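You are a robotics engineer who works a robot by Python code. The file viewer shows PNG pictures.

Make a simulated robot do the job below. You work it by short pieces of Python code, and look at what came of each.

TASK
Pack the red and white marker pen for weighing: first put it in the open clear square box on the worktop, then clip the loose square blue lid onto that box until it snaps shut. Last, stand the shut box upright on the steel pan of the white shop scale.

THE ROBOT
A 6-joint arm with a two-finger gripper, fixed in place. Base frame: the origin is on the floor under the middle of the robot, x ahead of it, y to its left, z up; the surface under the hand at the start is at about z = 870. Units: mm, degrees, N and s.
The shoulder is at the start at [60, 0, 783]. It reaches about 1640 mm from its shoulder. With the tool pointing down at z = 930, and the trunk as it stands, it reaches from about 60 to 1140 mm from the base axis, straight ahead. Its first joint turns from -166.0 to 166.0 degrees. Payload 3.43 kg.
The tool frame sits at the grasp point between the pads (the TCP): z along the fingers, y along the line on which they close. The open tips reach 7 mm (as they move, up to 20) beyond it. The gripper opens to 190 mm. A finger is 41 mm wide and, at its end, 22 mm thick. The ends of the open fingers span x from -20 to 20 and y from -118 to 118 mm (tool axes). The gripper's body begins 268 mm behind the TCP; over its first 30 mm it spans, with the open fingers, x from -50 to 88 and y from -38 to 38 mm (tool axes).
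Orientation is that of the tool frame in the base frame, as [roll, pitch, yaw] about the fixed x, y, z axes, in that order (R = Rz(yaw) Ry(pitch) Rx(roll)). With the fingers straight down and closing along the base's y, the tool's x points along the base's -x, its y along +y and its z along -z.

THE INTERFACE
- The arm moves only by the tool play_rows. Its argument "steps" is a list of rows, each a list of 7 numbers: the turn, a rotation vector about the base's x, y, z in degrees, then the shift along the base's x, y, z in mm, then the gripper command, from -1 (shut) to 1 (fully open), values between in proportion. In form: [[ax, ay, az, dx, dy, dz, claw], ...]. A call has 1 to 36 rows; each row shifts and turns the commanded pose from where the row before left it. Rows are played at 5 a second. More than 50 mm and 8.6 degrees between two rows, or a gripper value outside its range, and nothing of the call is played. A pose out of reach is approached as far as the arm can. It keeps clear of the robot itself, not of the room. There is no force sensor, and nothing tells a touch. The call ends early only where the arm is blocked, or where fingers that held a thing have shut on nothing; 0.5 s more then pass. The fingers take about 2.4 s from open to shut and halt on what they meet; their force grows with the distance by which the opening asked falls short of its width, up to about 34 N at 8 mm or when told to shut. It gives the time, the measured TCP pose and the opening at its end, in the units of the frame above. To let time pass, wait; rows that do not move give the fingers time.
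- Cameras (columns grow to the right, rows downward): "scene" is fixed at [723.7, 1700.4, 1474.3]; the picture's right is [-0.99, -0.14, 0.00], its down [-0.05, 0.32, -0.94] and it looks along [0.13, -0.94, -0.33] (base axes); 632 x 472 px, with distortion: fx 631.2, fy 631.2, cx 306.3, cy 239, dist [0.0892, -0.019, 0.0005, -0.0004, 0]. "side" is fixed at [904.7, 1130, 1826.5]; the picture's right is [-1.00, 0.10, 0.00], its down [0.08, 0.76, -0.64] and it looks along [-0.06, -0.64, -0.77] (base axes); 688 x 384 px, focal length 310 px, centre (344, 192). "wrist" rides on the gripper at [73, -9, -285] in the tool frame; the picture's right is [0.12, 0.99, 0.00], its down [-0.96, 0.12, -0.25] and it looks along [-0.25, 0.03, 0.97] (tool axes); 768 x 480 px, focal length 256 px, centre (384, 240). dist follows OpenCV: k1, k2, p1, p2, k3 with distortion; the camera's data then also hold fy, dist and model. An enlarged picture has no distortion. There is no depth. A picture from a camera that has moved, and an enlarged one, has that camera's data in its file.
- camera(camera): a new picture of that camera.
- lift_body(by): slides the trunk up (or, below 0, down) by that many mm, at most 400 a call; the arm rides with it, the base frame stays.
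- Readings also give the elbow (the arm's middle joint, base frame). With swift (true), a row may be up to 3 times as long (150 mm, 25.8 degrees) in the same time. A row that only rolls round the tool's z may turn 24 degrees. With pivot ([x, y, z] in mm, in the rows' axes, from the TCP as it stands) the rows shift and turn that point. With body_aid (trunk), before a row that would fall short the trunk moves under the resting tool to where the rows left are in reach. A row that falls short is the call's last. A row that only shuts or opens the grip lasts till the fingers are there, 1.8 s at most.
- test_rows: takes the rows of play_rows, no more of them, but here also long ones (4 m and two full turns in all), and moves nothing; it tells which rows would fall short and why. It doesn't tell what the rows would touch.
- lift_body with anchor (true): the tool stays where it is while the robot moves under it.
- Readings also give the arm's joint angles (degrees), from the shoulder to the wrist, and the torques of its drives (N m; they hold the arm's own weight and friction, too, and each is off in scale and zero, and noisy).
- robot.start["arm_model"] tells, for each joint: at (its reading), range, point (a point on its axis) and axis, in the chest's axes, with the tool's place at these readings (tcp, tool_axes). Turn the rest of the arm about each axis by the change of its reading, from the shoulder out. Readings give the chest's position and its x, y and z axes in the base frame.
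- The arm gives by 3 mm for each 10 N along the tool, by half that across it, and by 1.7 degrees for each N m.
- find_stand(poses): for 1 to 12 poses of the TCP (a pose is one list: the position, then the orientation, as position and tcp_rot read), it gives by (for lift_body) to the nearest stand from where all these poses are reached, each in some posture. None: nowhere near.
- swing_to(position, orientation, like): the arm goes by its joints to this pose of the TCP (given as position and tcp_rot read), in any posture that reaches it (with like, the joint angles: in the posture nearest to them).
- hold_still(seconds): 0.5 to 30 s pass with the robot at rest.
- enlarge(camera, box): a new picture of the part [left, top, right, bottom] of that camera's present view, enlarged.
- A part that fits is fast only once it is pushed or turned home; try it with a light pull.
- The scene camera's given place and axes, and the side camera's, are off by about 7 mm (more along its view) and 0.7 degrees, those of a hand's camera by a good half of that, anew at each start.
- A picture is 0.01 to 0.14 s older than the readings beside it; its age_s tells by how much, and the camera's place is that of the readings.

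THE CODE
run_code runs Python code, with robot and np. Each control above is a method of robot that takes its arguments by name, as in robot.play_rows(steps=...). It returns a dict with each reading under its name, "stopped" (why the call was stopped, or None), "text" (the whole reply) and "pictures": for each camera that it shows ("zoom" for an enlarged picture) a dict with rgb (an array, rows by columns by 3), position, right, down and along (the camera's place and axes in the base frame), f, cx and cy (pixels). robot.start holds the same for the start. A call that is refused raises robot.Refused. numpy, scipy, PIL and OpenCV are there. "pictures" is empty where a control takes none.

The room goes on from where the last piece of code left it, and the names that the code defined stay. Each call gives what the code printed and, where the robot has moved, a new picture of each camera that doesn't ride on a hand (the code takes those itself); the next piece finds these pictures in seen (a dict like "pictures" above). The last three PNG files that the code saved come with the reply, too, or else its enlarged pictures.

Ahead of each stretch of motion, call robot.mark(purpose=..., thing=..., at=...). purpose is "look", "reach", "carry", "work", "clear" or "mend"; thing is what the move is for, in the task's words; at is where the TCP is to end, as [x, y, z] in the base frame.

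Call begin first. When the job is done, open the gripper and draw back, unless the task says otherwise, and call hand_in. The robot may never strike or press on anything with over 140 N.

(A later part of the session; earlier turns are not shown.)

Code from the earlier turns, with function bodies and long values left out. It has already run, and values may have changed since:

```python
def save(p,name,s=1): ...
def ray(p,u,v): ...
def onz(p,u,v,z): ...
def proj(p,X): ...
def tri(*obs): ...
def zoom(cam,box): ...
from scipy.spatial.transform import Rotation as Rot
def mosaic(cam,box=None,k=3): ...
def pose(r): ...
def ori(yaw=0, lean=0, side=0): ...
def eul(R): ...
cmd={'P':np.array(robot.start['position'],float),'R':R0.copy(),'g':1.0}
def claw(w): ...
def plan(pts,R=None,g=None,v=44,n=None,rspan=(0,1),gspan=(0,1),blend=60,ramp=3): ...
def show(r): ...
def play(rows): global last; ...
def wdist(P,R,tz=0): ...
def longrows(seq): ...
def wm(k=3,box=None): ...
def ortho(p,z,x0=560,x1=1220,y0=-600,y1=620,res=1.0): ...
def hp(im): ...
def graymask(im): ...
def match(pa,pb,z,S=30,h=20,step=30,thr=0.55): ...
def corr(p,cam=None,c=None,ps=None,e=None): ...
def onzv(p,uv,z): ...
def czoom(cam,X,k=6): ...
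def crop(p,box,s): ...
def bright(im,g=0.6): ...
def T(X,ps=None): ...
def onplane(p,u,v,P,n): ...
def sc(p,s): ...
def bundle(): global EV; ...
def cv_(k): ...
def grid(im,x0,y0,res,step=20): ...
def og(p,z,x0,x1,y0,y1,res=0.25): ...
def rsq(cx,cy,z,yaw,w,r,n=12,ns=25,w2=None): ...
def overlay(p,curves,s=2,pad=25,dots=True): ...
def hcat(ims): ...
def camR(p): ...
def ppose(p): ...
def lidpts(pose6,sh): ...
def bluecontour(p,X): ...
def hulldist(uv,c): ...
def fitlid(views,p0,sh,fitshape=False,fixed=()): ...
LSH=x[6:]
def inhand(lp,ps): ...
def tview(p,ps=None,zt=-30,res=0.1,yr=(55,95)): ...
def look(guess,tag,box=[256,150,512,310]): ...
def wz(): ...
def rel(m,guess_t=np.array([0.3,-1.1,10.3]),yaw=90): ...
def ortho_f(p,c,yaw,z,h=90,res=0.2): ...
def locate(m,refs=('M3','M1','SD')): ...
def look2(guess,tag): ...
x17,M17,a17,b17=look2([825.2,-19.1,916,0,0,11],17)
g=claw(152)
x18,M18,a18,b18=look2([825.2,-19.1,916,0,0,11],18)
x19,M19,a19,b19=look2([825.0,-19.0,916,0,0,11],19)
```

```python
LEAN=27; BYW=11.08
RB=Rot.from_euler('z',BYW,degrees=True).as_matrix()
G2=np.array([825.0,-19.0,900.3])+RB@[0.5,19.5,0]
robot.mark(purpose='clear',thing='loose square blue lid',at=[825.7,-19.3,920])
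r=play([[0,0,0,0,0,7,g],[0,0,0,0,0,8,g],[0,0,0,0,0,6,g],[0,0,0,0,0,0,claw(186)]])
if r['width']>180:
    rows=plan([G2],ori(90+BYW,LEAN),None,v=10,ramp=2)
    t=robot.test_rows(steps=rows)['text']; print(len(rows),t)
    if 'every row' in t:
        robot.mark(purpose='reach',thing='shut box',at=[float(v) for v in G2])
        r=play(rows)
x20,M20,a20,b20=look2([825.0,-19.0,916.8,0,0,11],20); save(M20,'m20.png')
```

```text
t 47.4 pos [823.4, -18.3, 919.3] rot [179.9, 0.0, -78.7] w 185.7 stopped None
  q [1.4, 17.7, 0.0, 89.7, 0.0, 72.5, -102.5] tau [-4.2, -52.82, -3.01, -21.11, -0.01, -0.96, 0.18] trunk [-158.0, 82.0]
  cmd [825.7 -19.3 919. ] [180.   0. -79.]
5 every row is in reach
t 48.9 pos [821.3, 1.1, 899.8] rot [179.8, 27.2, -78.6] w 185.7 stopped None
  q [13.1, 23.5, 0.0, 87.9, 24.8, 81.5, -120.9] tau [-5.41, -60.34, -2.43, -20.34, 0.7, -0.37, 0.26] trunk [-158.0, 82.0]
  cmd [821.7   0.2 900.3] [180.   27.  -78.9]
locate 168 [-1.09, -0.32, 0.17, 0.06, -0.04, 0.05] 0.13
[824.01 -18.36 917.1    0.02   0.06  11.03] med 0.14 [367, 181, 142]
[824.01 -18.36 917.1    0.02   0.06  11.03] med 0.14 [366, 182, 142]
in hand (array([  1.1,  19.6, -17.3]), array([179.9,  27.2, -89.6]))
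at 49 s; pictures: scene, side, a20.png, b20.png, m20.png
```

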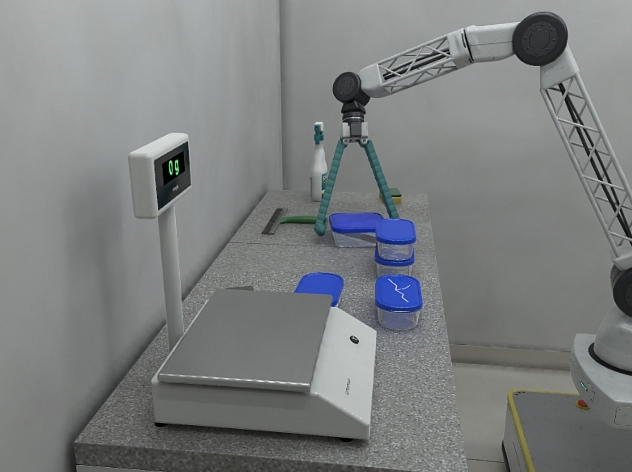

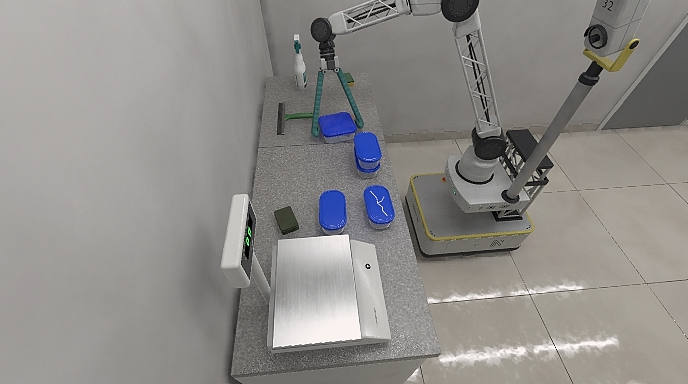

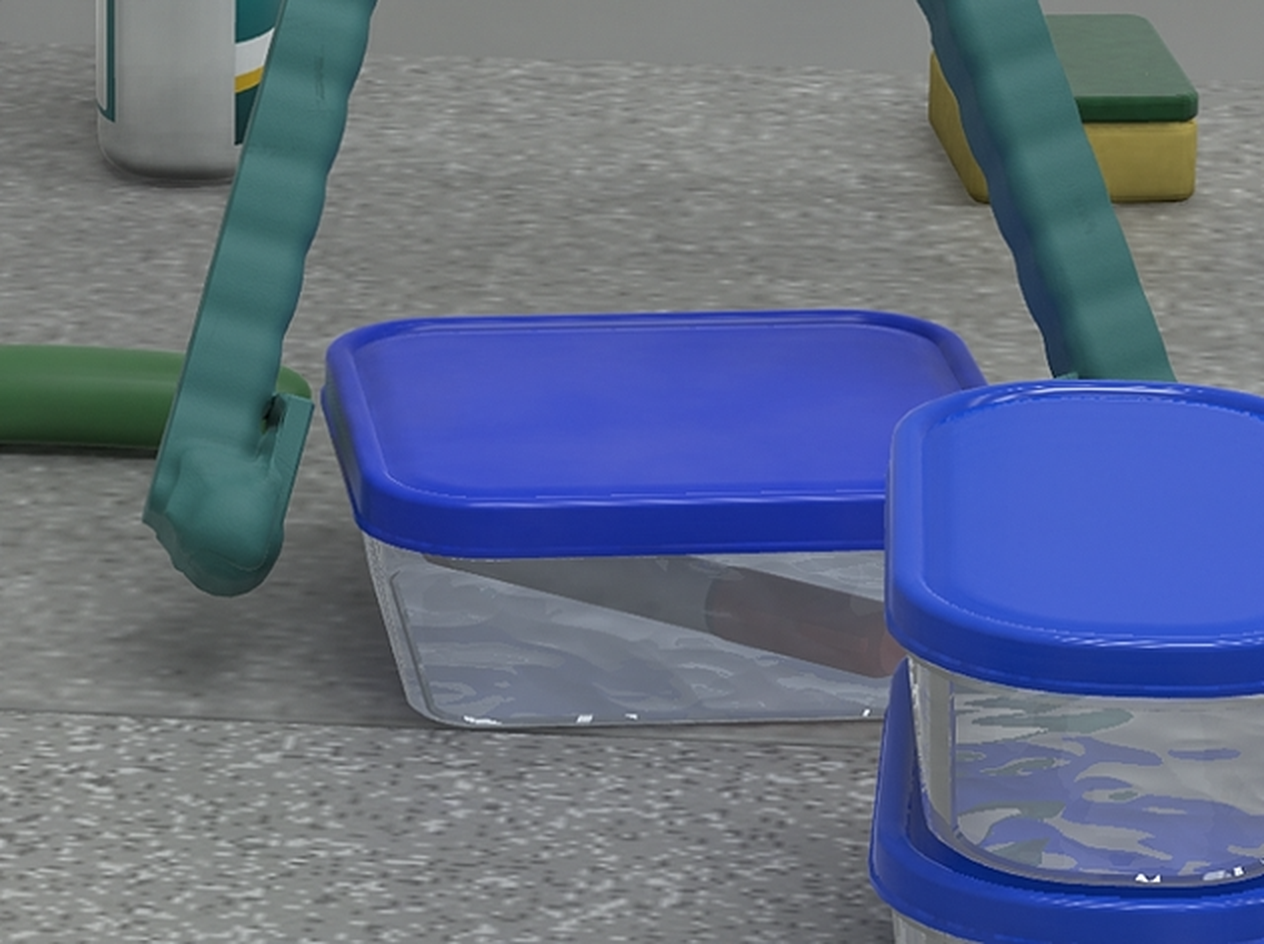

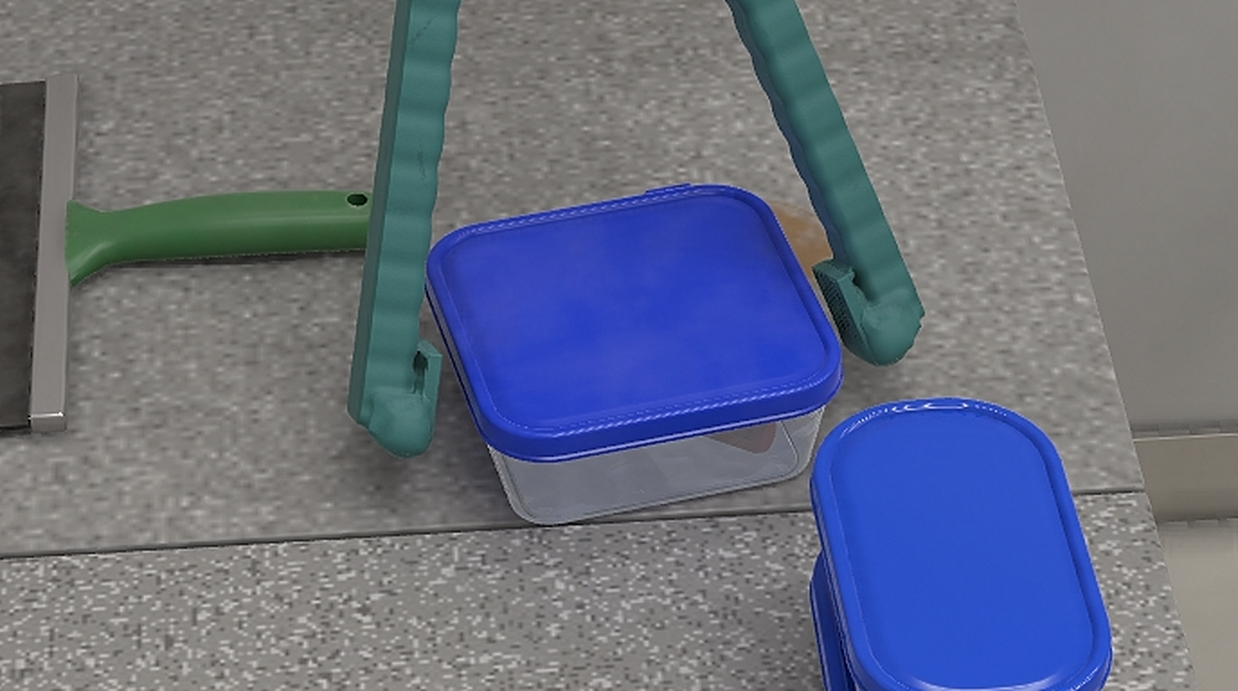

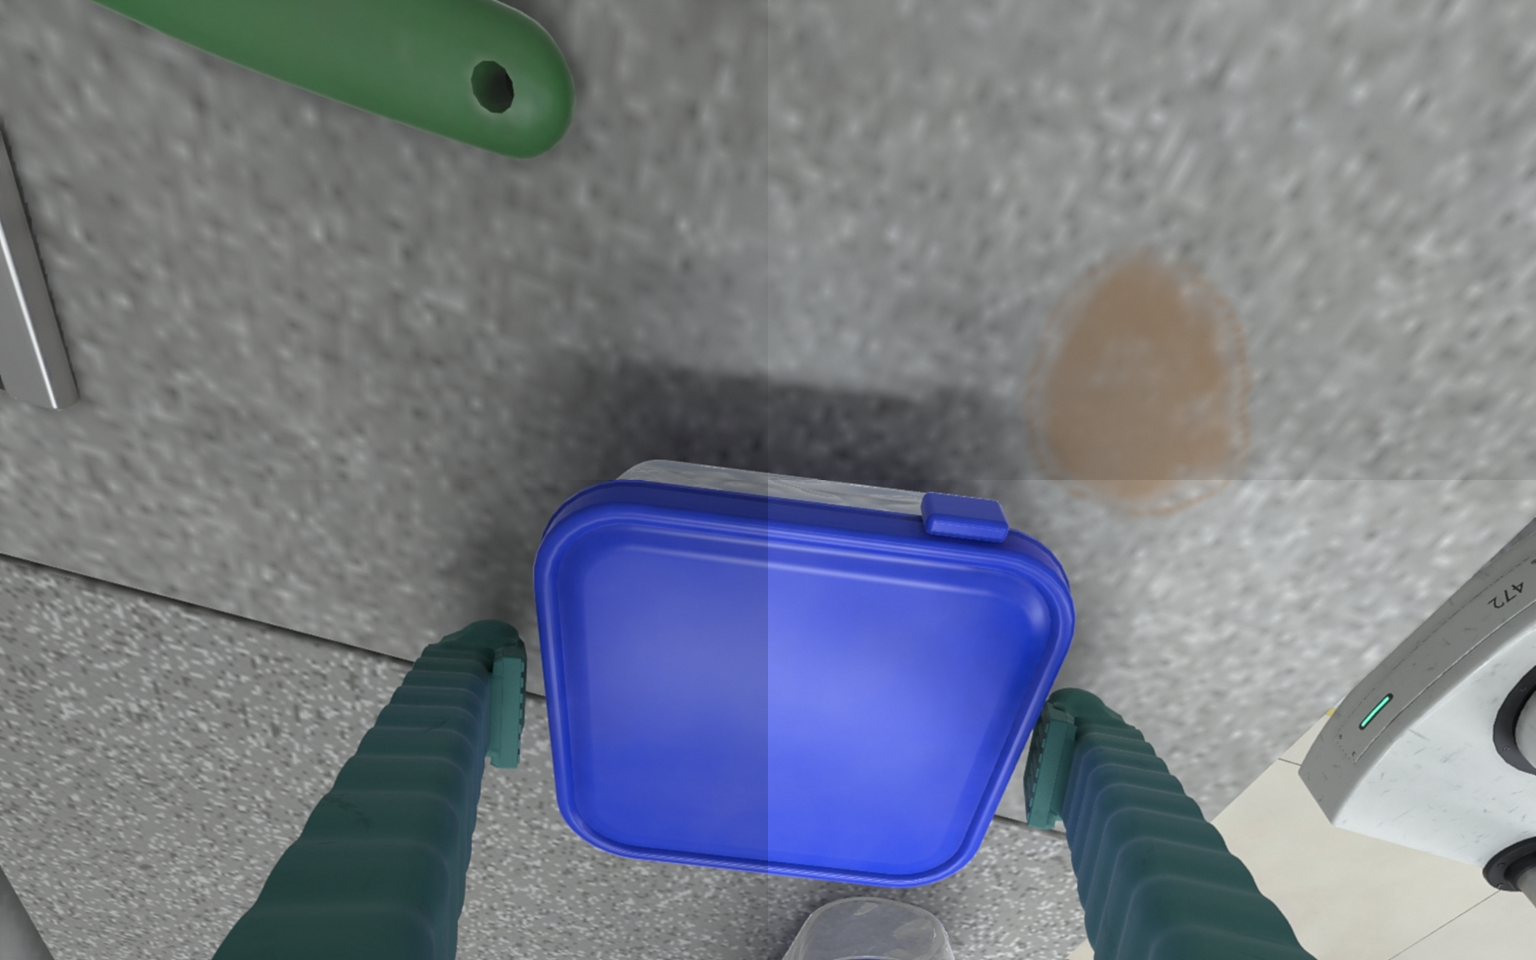

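```python
g=claw(164)
r=play([[0,0,0,0,0,0,g]])
r=robot.hold_still(seconds=0.6); last=r; show(r)
def rel2(m,guess_t=np.array([0.3,19,-17.])):
    P,R=ppose(m); m=dict(m); m['pose']=(P,R)
    RLg=R@ori(90,LEAN).T; gg=np.r_[P-RLg@guess_t,eul(RLg)]
    x=fitlid([corr(m)],gg,LSH); x=fitlid([corr(m)],x,LSH)
    t,e=inhand(x,(P,R)); print('   in hand',np.round(t,2).tolist(),e); return x,t
def wz():
    z=zoom('wrist',[256,145,512,305]); z['cam']='wrist'; z['pose']=ppose(z); return z
w_a=wz(); rel2(w_a)
if r['width']>165.2:
    robot.mark(purpose='work',thing='blue lid on the box',at=[float(G2[0]),float(G2[1]),912])
    r=play([[0,0,0,0,0,3,g],[0,0,0,0,0,5,g],[0,0,0,0,0,4,g]])
x21,M21,a21,b21=look2([824.5,-18.4,917+cmd['P'][2]-900.3,0,0,11],21); w_b=wz(); rel2(w_b); save(w_b,'m21.png',1.5)
```

```text
t 50.3 pos [821.5, 1.2, 899.8] rot [179.9, 27.2, -78.6] w 172.5 stopped None
  q [13.1, 23.5, 0.0, 87.9, 24.9, 81.5, -120.9] tau [-4.17, -57.89, -2.64, -19.05, -0.06, -0.9, 0.31] trunk [-158.0, 82.0]
  cmd [821.7   0.2 900.3] [180.   27.  -78.9]
t 50.9 pos [821.6, 1.2, 899.8] rot [179.9, 27.2, -78.6] w 172.5 stopped None
  q [13.1, 23.5, 0.0, 87.9, 24.8, 81.5, -120.9] tau [-4.48, -59.1, -2.35, -18.07, -0.08, -1.27, 0.32] trunk [-158.0, 82.0]
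[825.99 -18.1  916.84  -0.     0.25  11.07] med 0.11 [323]
[825.99 -18.1  916.84  -0.     0.25  11.07] med 0.1 [321]
   in hand [0.12, 18.17, -16.86] [-180.    27.1  -89.8]
t 52.0 pos [821.3, 1.3, 910.1] rot [179.9, 27.2, -78.7] w 172.5 stopped None
  q [13.1, 23.3, 0.0, 87.0, 24.8, 82.6, -120.4] tau [-3.78, -62.49, -2.98, -20.07, 0.87, -0.33, 0.28] trunk [-158.0, 82.0]
  cmd [821.7   0.2 912.3] [180.   27.  -78.9]
locate 193 [-0.2, 0.48, -0.45, 0.01, 0.02, -0.09] 0.11
[824.81 -18.27 928.45   0.11   0.13  11.05] med 0.18 [318, 171, 113]
[824.81 -18.27 928.45   0.11   0.13  11.05] med 0.18 [318, 171, 113]
in hand (array([  0.3,  19.8, -18.4]), array([-180. ,   27.1,  -89.7]))
[824.79 -19.02 929.18   0.16   0.16  11.2 ] med 0.11 [320]
[824.79 -19.02 929.18   0.16   0.16  11.19] med 0.11 [318]
   in hand [0.12, 18.1, -16.81] [180.   27.1 -89.8]
at 52 s; pictures: scene, side, a21.png, b21.png, m21.png
```

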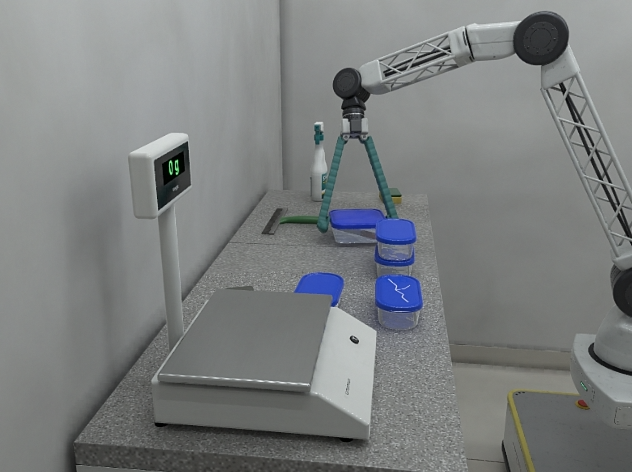

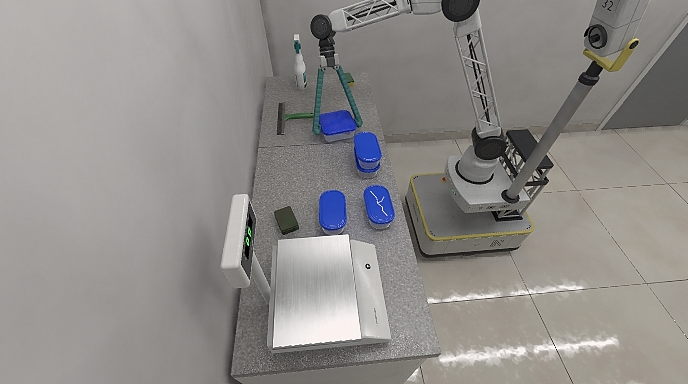

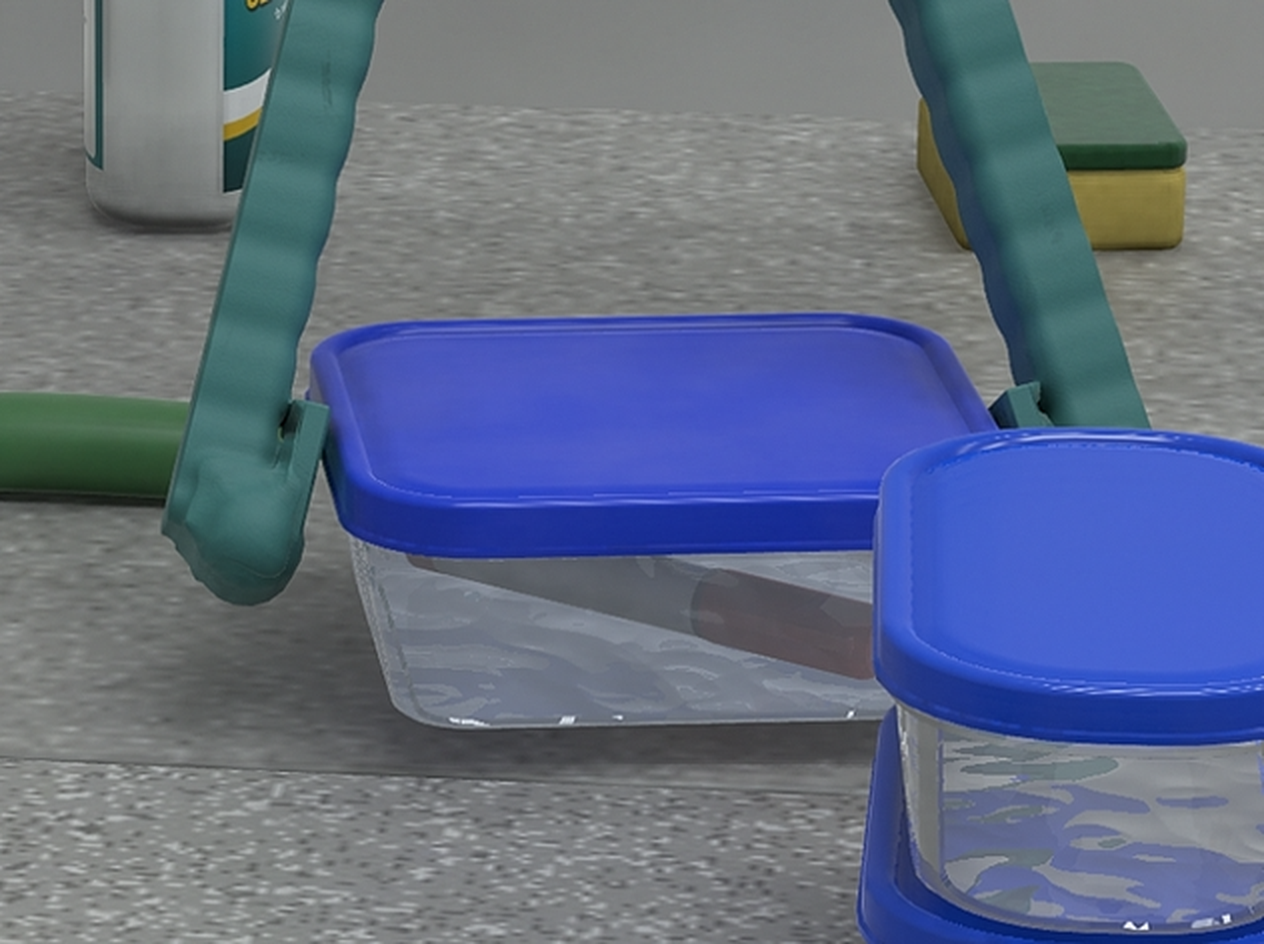

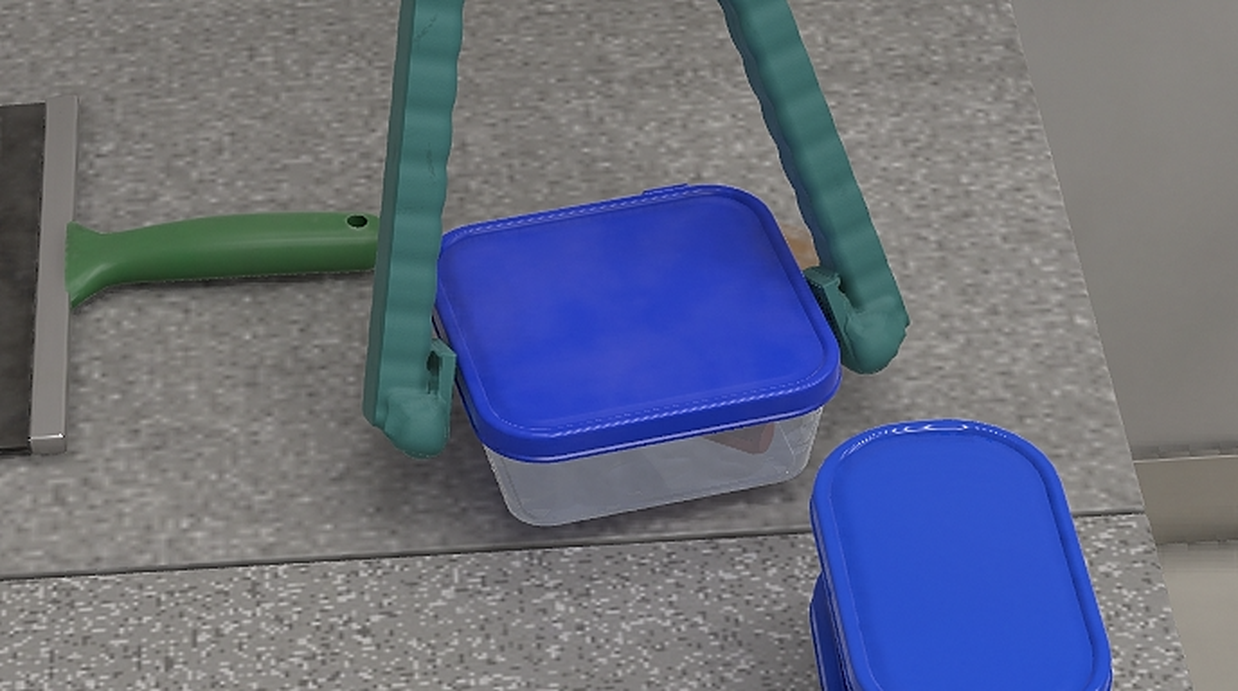

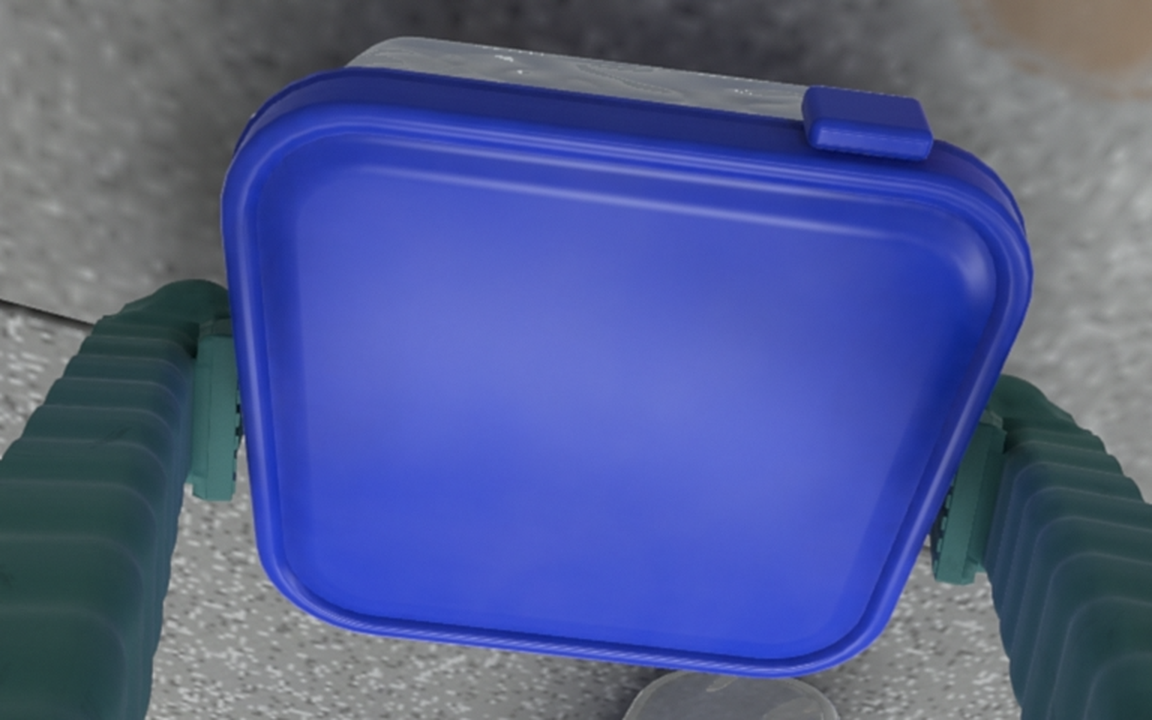

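```python
PT=np.array([938.,748.,1004.5])
rows=plan([[828,2,1058],[915,560,1058],[938,748,1036],[938,748,1015]],ori(90,LEAN),None,v=40,rspan=(0.1,0.8),blend=65,ramp=5)
Q=cmd['P']+np.cumsum(np.array(rows)[:,3:6],0)
print(np.c_[Q,[wdist(q,ori(90,LEAN)) for q in Q]])
t=robot.test_rows(steps=rows)['text']; print(len(rows),t)
if 'every row' in t:
    robot.mark(purpose='carry',thing='shut box',at=[float(v) for v in PT])
    r=play(rows)
    M22=wm(); rel2(M22)
    a22=czoom('scene',[938,730,1010],3.5); b22=czoom('side',[938,730,1010],4)
    gg=[938,730,1032,0,0,0]
    x22=fitlid([corr(a22),corr(b22)],gg,LSH); x22=fitlid([corr(a22),corr(b22)],x22,LSH)
    save(M22,'m22.png',0.6); save(a22,'a22.png',2); save(b22,'b22.png',1.8)
```

```text
[[ 822.     0.3  917.8  932.8]
 [ 822.6    0.5  931.3  940.6]
 [ 823.5    0.7  952.7  953.3]
 [ 824.7    1.1  982.1  971.1]
 [ 826.8    4.8 1019.   994.1]
 [ 831.7   28.1 1049.5 1012.7]
 [ 838.    65.9 1058.  1017.6]
 [ 844.1  105.1 1058.  1018.3]
 [ 850.2  144.3 1058.  1020.5]
 [ 856.3  183.5 1058.  1024.3]
 [ 862.4  222.7 1058.  1029.6]
 [ 868.5  261.9 1058.  1036.4]
 [ 874.6  301.1 1058.  1044.6]
 [ 880.7  340.3 1058.  1054.3]
 [ 886.9  379.5 1058.  1065.4]
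 [ 893.   418.7 1058.  1077.8]
 [ 899.1  457.9 1058.  1091.5]
 [ 905.2  497.1 1058.  1106.5]
 [ 911.1  536.3 1057.3 1122.1]
 [ 916.6  575.6 1055.1 1137.8]
 [ 921.7  614.8 1051.5 1153.5]
 [ 926.5  653.9 1047.  1169.6]
 [ 931.   690.6 1042.7 1185.7]
 [ 934.5  719.3 1037.5 1197.9]
 [ 936.9  739.3 1030.3 1205. ]
 [ 938.   747.9 1020.5 1204.7]
 [ 938.   748.  1015.  1202. ]]
27 every row is in reach
t 58.1 pos [937.9, 750.1, 1014.4] rot [179.7, 27.1, -90.1] w 172.5 stopped None
  q [-32.5, 47.1, 0.0, 30.7, 22.7, 87.2, -55.6] tau [-4.21, -87.07, -2.45, -20.91, 0.78, -1.45, 0.33] trunk [-158.0, 82.0]
  cmd [ 938.  748. 1015.] [-180.   27.  -90.]
[ 938.22  731.2  1029.73   -0.09    0.15   -0.26] med 0.09 [321]
[ 938.22  731.2  1029.73   -0.09    0.15   -0.26] med 0.09 [319]
   in hand [0.05, 18.08, -16.59] [179.8  27.1 -89.8]
[ 938.22  730.44 1030.3    -0.09    0.2    -0.29] med 0.16 [180, 157]
[ 938.22  730.44 1030.3    -0.09    0.2    -0.29] med 0.16 [180, 157]
at 58 s; pictures: scene, side, m22.png, a22.png, b22.png
```

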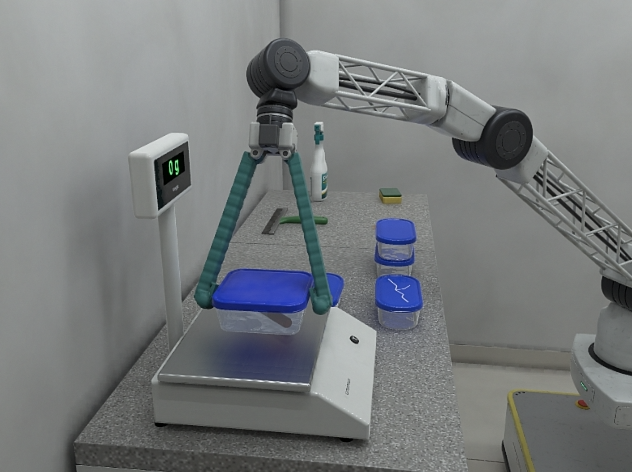

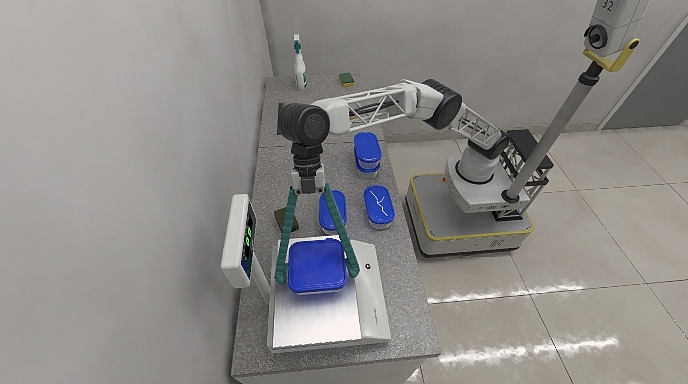

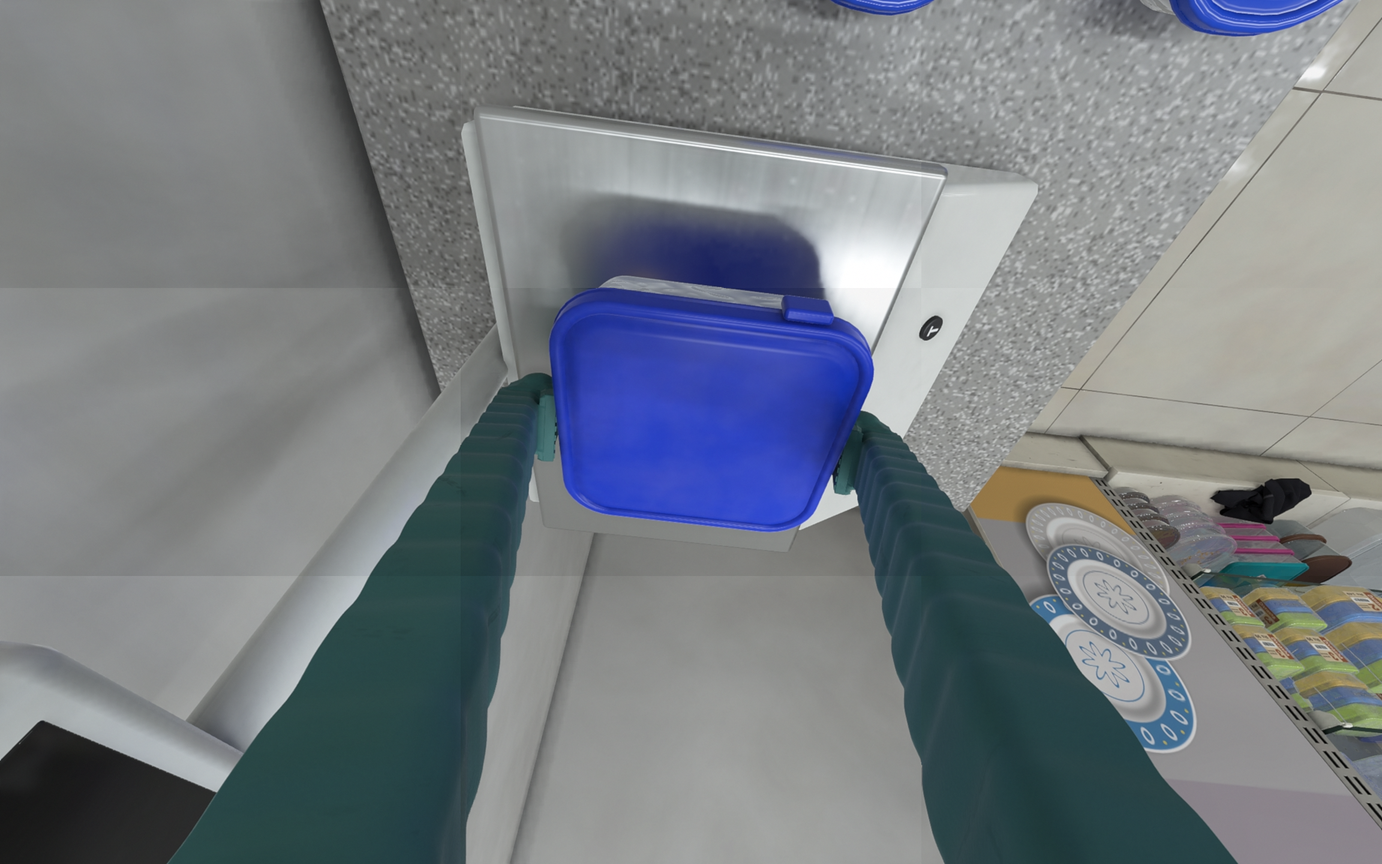

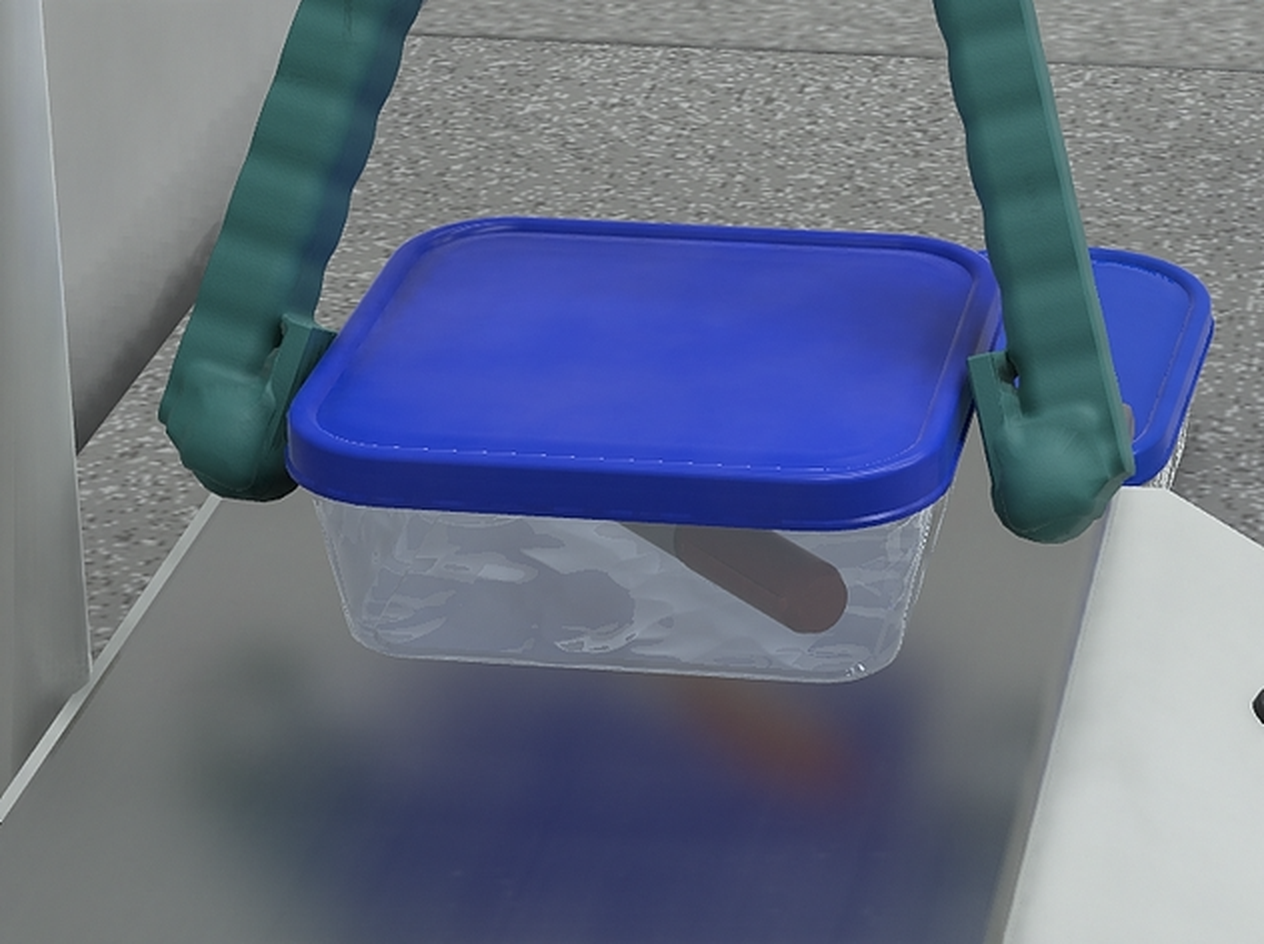

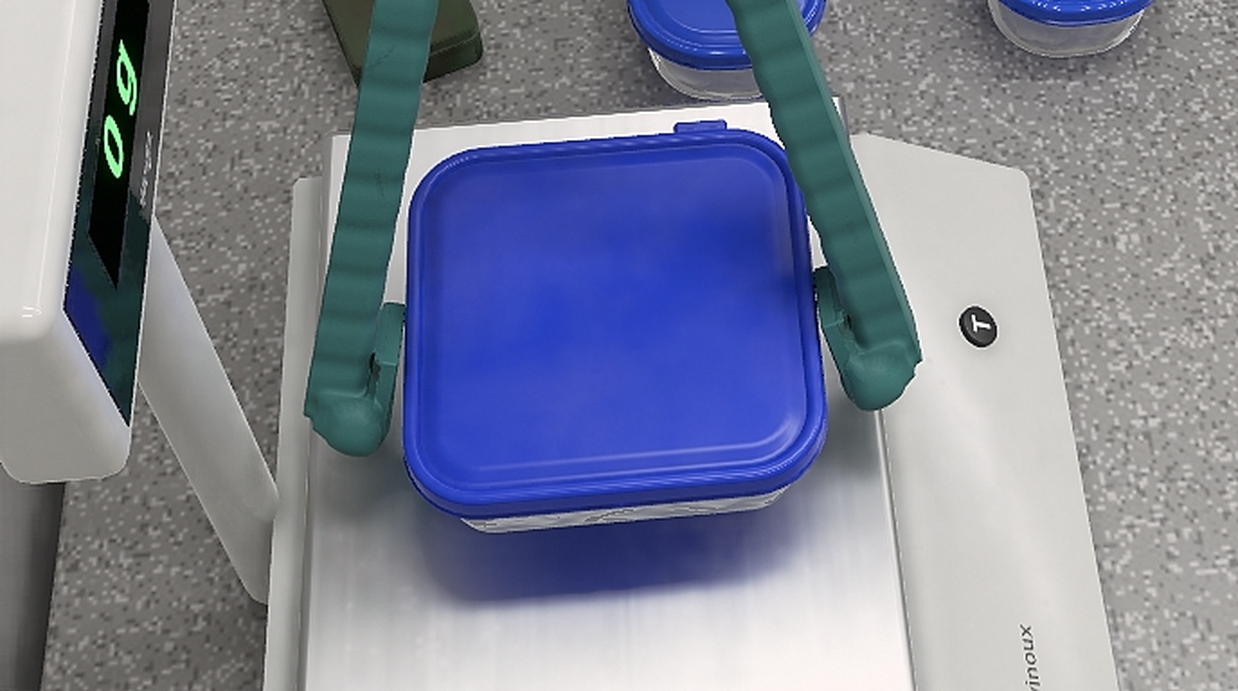

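```python
r=play([[0,0,0,0,0,-3.5,g],[0,0,0,0,0,-3.5,g],[0,0,0,0,0,-2.5,g]])
a23=zoom('scene',[110,125,410,365]); a23['cam']='scene'; save(a23,'a23.png',2)
a=czoom('scene',[938,730,1010],3.5); b=czoom('side',[938,730,1010],4)
x23=fitlid([corr(a),corr(b)],[938,730,1021.5,0,0,0],LSH)
```

```text
t 59.1 pos [937.4, 749.1, 1004.4] rot [179.8, 27.1, -90.0] w 172.5 stopped None
  q [-32.5, 46.5, 0.0, 33.0, 22.8, 85.6, -56.3] tau [-4.05, -86.04, -2.76, -21.8, 0.73, -1.29, 0.42] trunk [-158.0, 82.0]
  cmd [ 938.   748.  1005.5] [-180.   27.  -90.]
[ 937.86  730.23 1022.63   -0.14    0.14   -0.33] med 0.16 [178, 154]
at 59 s; pictures: scene, side, a23.png
```

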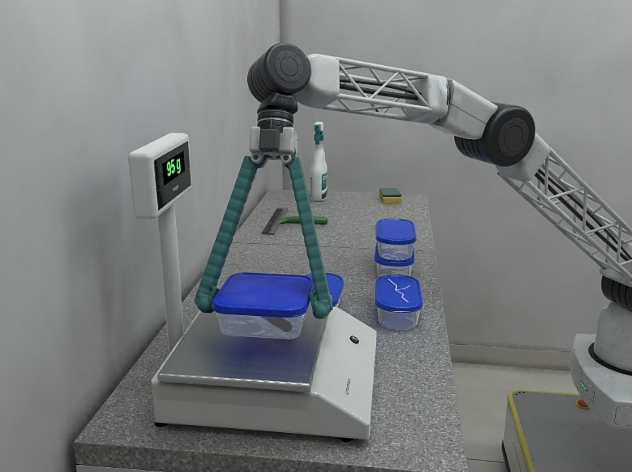

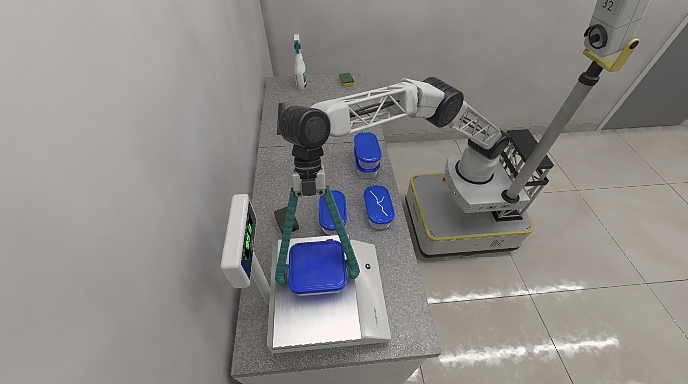

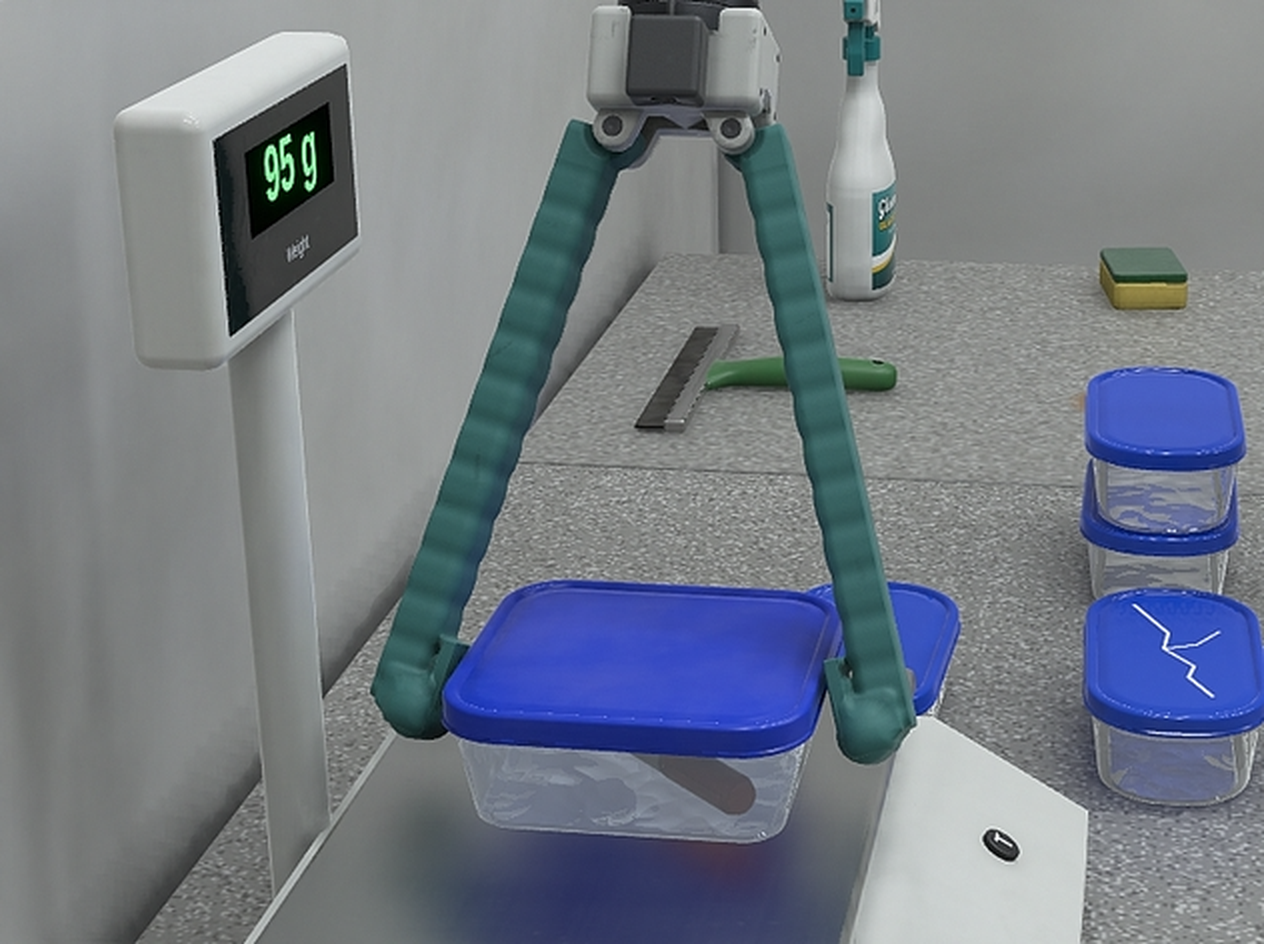

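```python
robot.mark(purpose='clear',thing='shut box',at=[870,570,1140])
rows=plan([[938,653,1092],[870,570,1140]],None,1.0,v=36,gspan=(-1,0),blend=25,ramp=4)
t=robot.test_rows(steps=rows)['text']; print(len(rows),t)
r=play([[0,0,0,0,0,0,1.0]])
if r['width']>186 and 'every row' in t:
    r=play(rows)
a24=zoom('scene',[110,125,410,365]); save(a24,'a24.png',2)
a=czoom('scene',[938,730,1010],4.5); b=czoom('side',[938,740,1000],3)
x24=fitlid([corr(a),corr(b)],[938,730,1022,0,0,0],LSH)
save(a,'c24.png',2); save(b,'b24.png',1.8)
```

```text
11 every row is in reach
t 60.2 pos [937.8, 749.6, 1004.6] rot [179.8, 27.1, -90.0] w 190.2 stopped None
  q [-32.5, 46.5, 0.0, 33.0, 22.7, 85.6, -56.3] tau [-3.89, -85.2, -2.25, -20.93, 0.6, -1.23, 0.35] trunk [-158.0, 82.0]
  cmd [ 938.   748.  1005.5] [-180.   27.  -90.]
t 62.9 pos [869.5, 570.6, 1138.5] rot [179.9, 27.2, -90.1] w 190.2 stopped None
  q [-25.1, 30.5, 0.0, 49.0, 24.5, 88.5, -62.9] tau [-4.49, -70.42, -2.81, -20.26, 0.78, -1.33, 0.22] trunk [-158.0, 82.0]
  cmd [ 870.  570. 1140.] [-180.   27.  -90.]
[ 937.94  729.53 1022.31   -0.02    0.02   -0.24] med 0.12 [261, 144]
at 63 s; pictures: scene, side, a24.png, c24.png, b24.png
```

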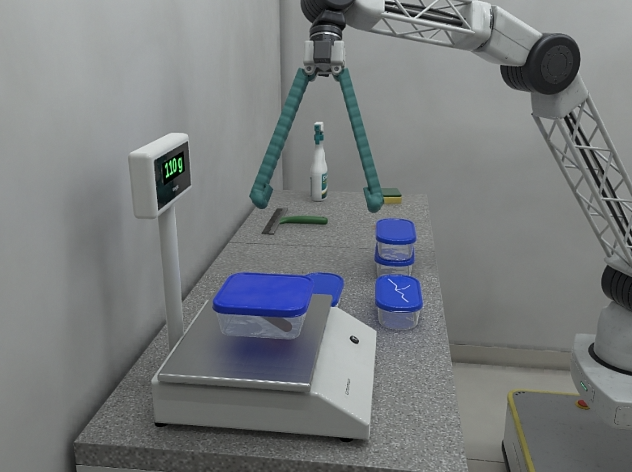

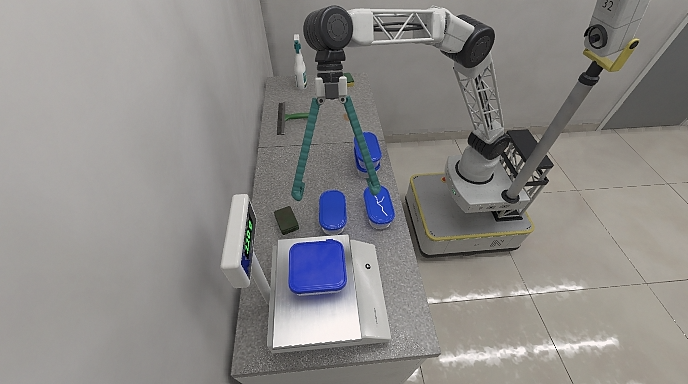

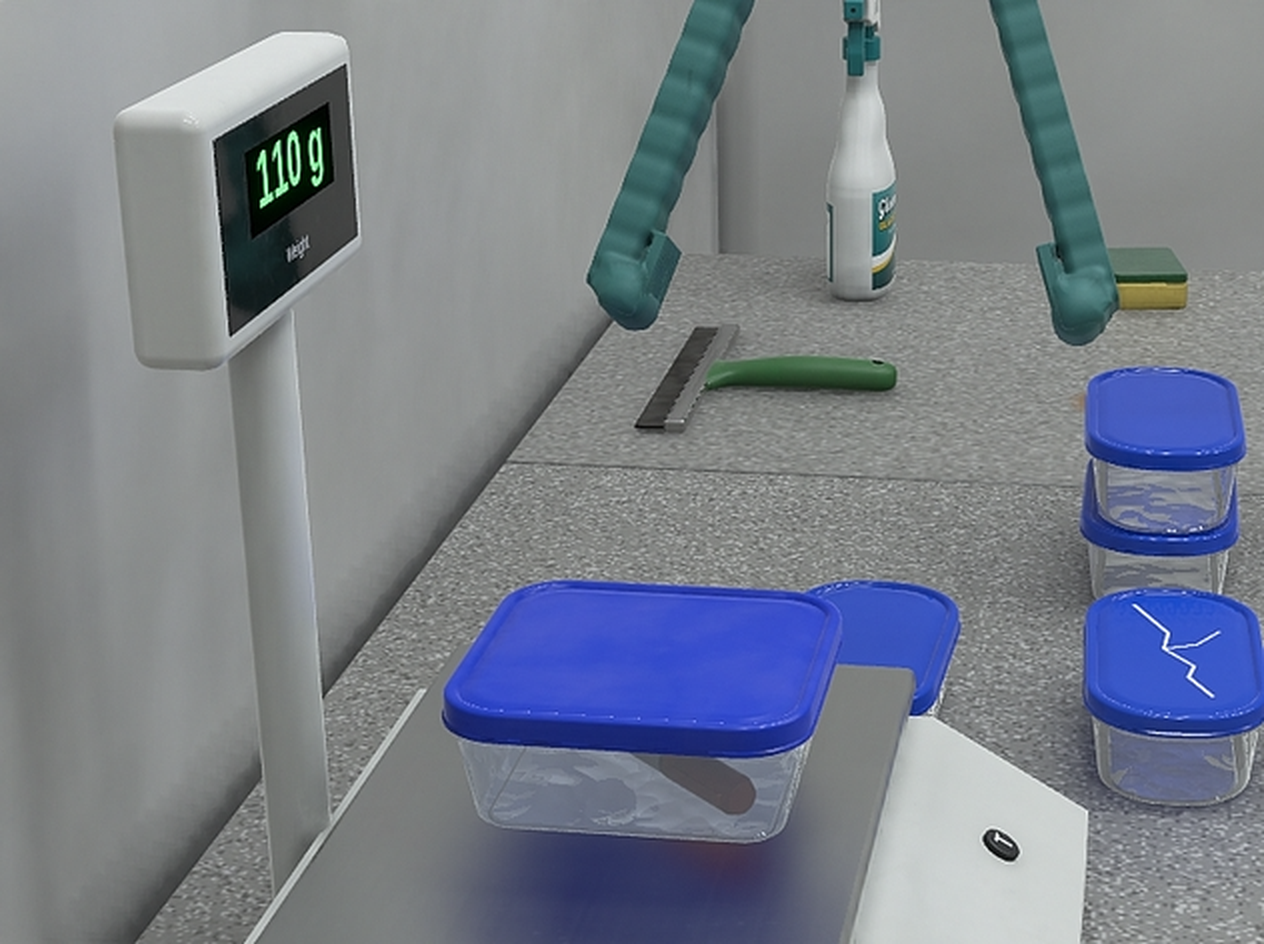

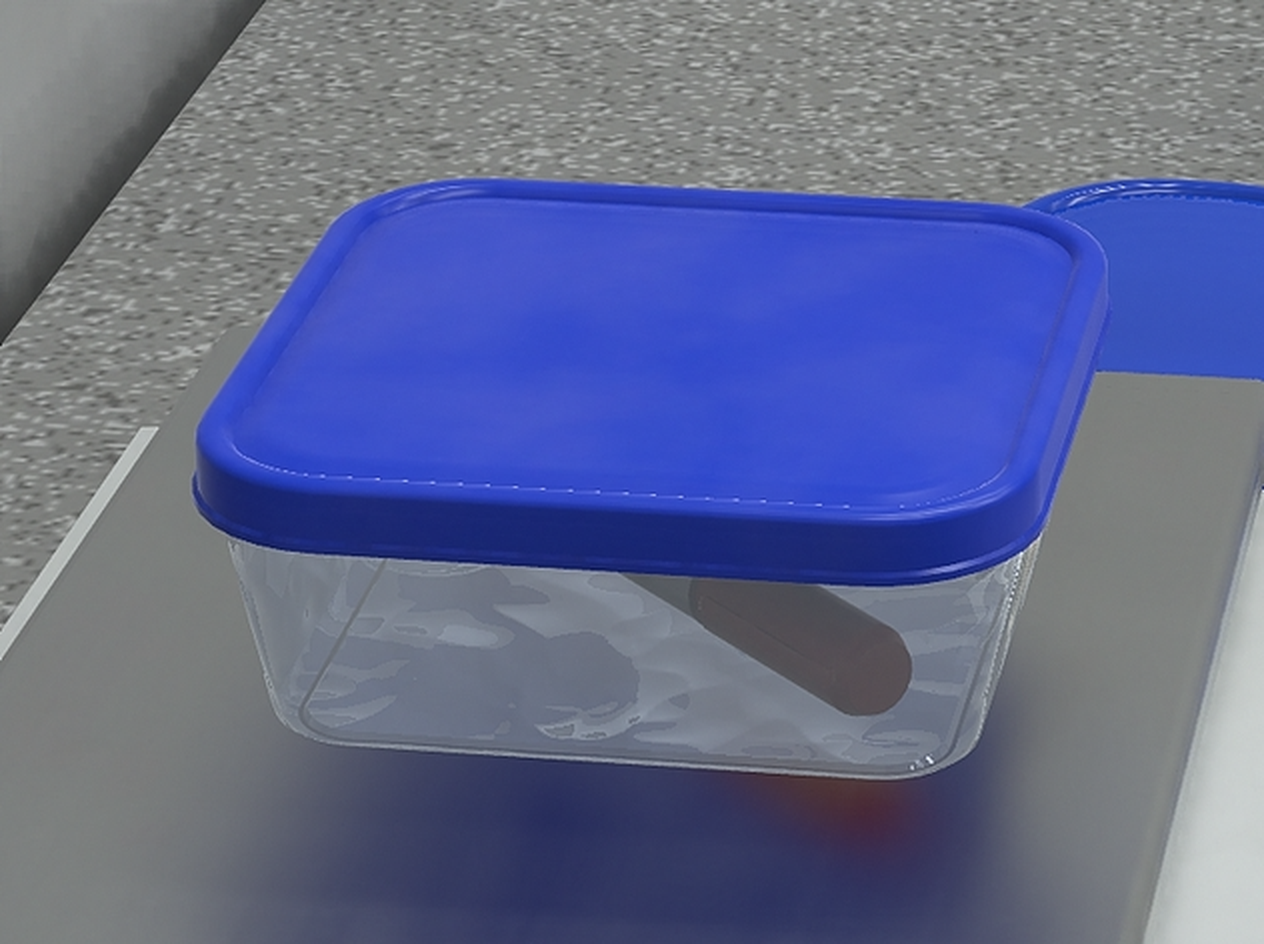

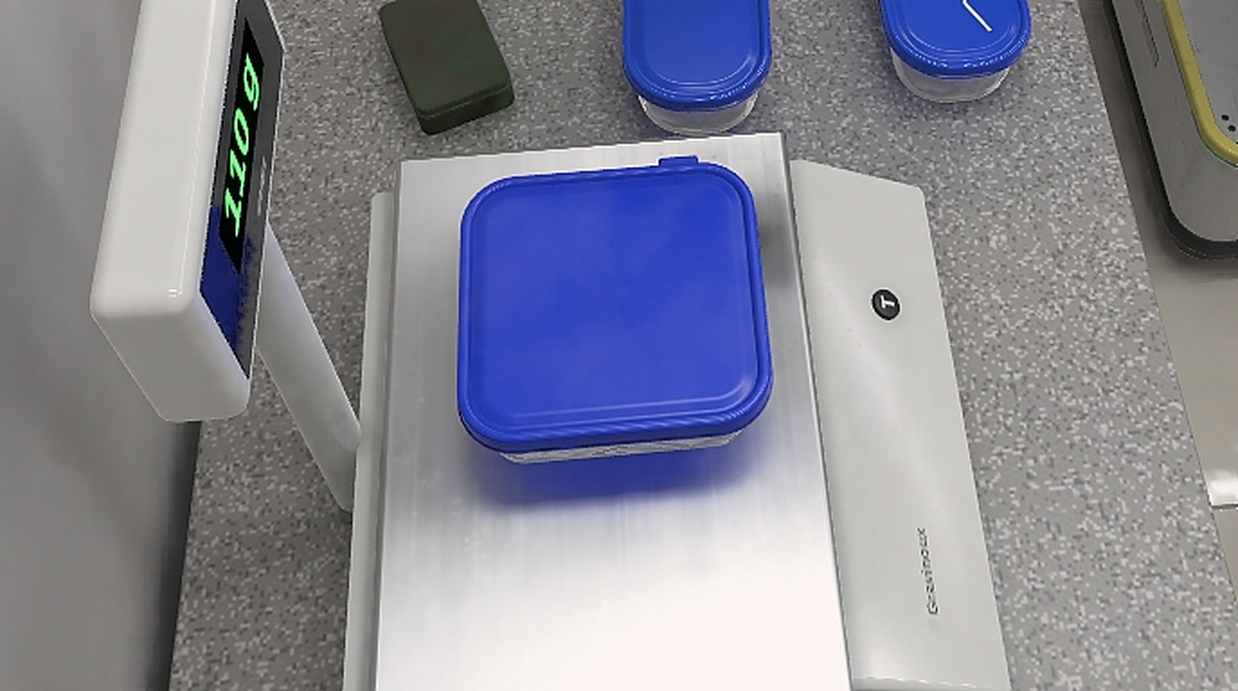

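Request:
hand_in()

```text
Handed in.
```

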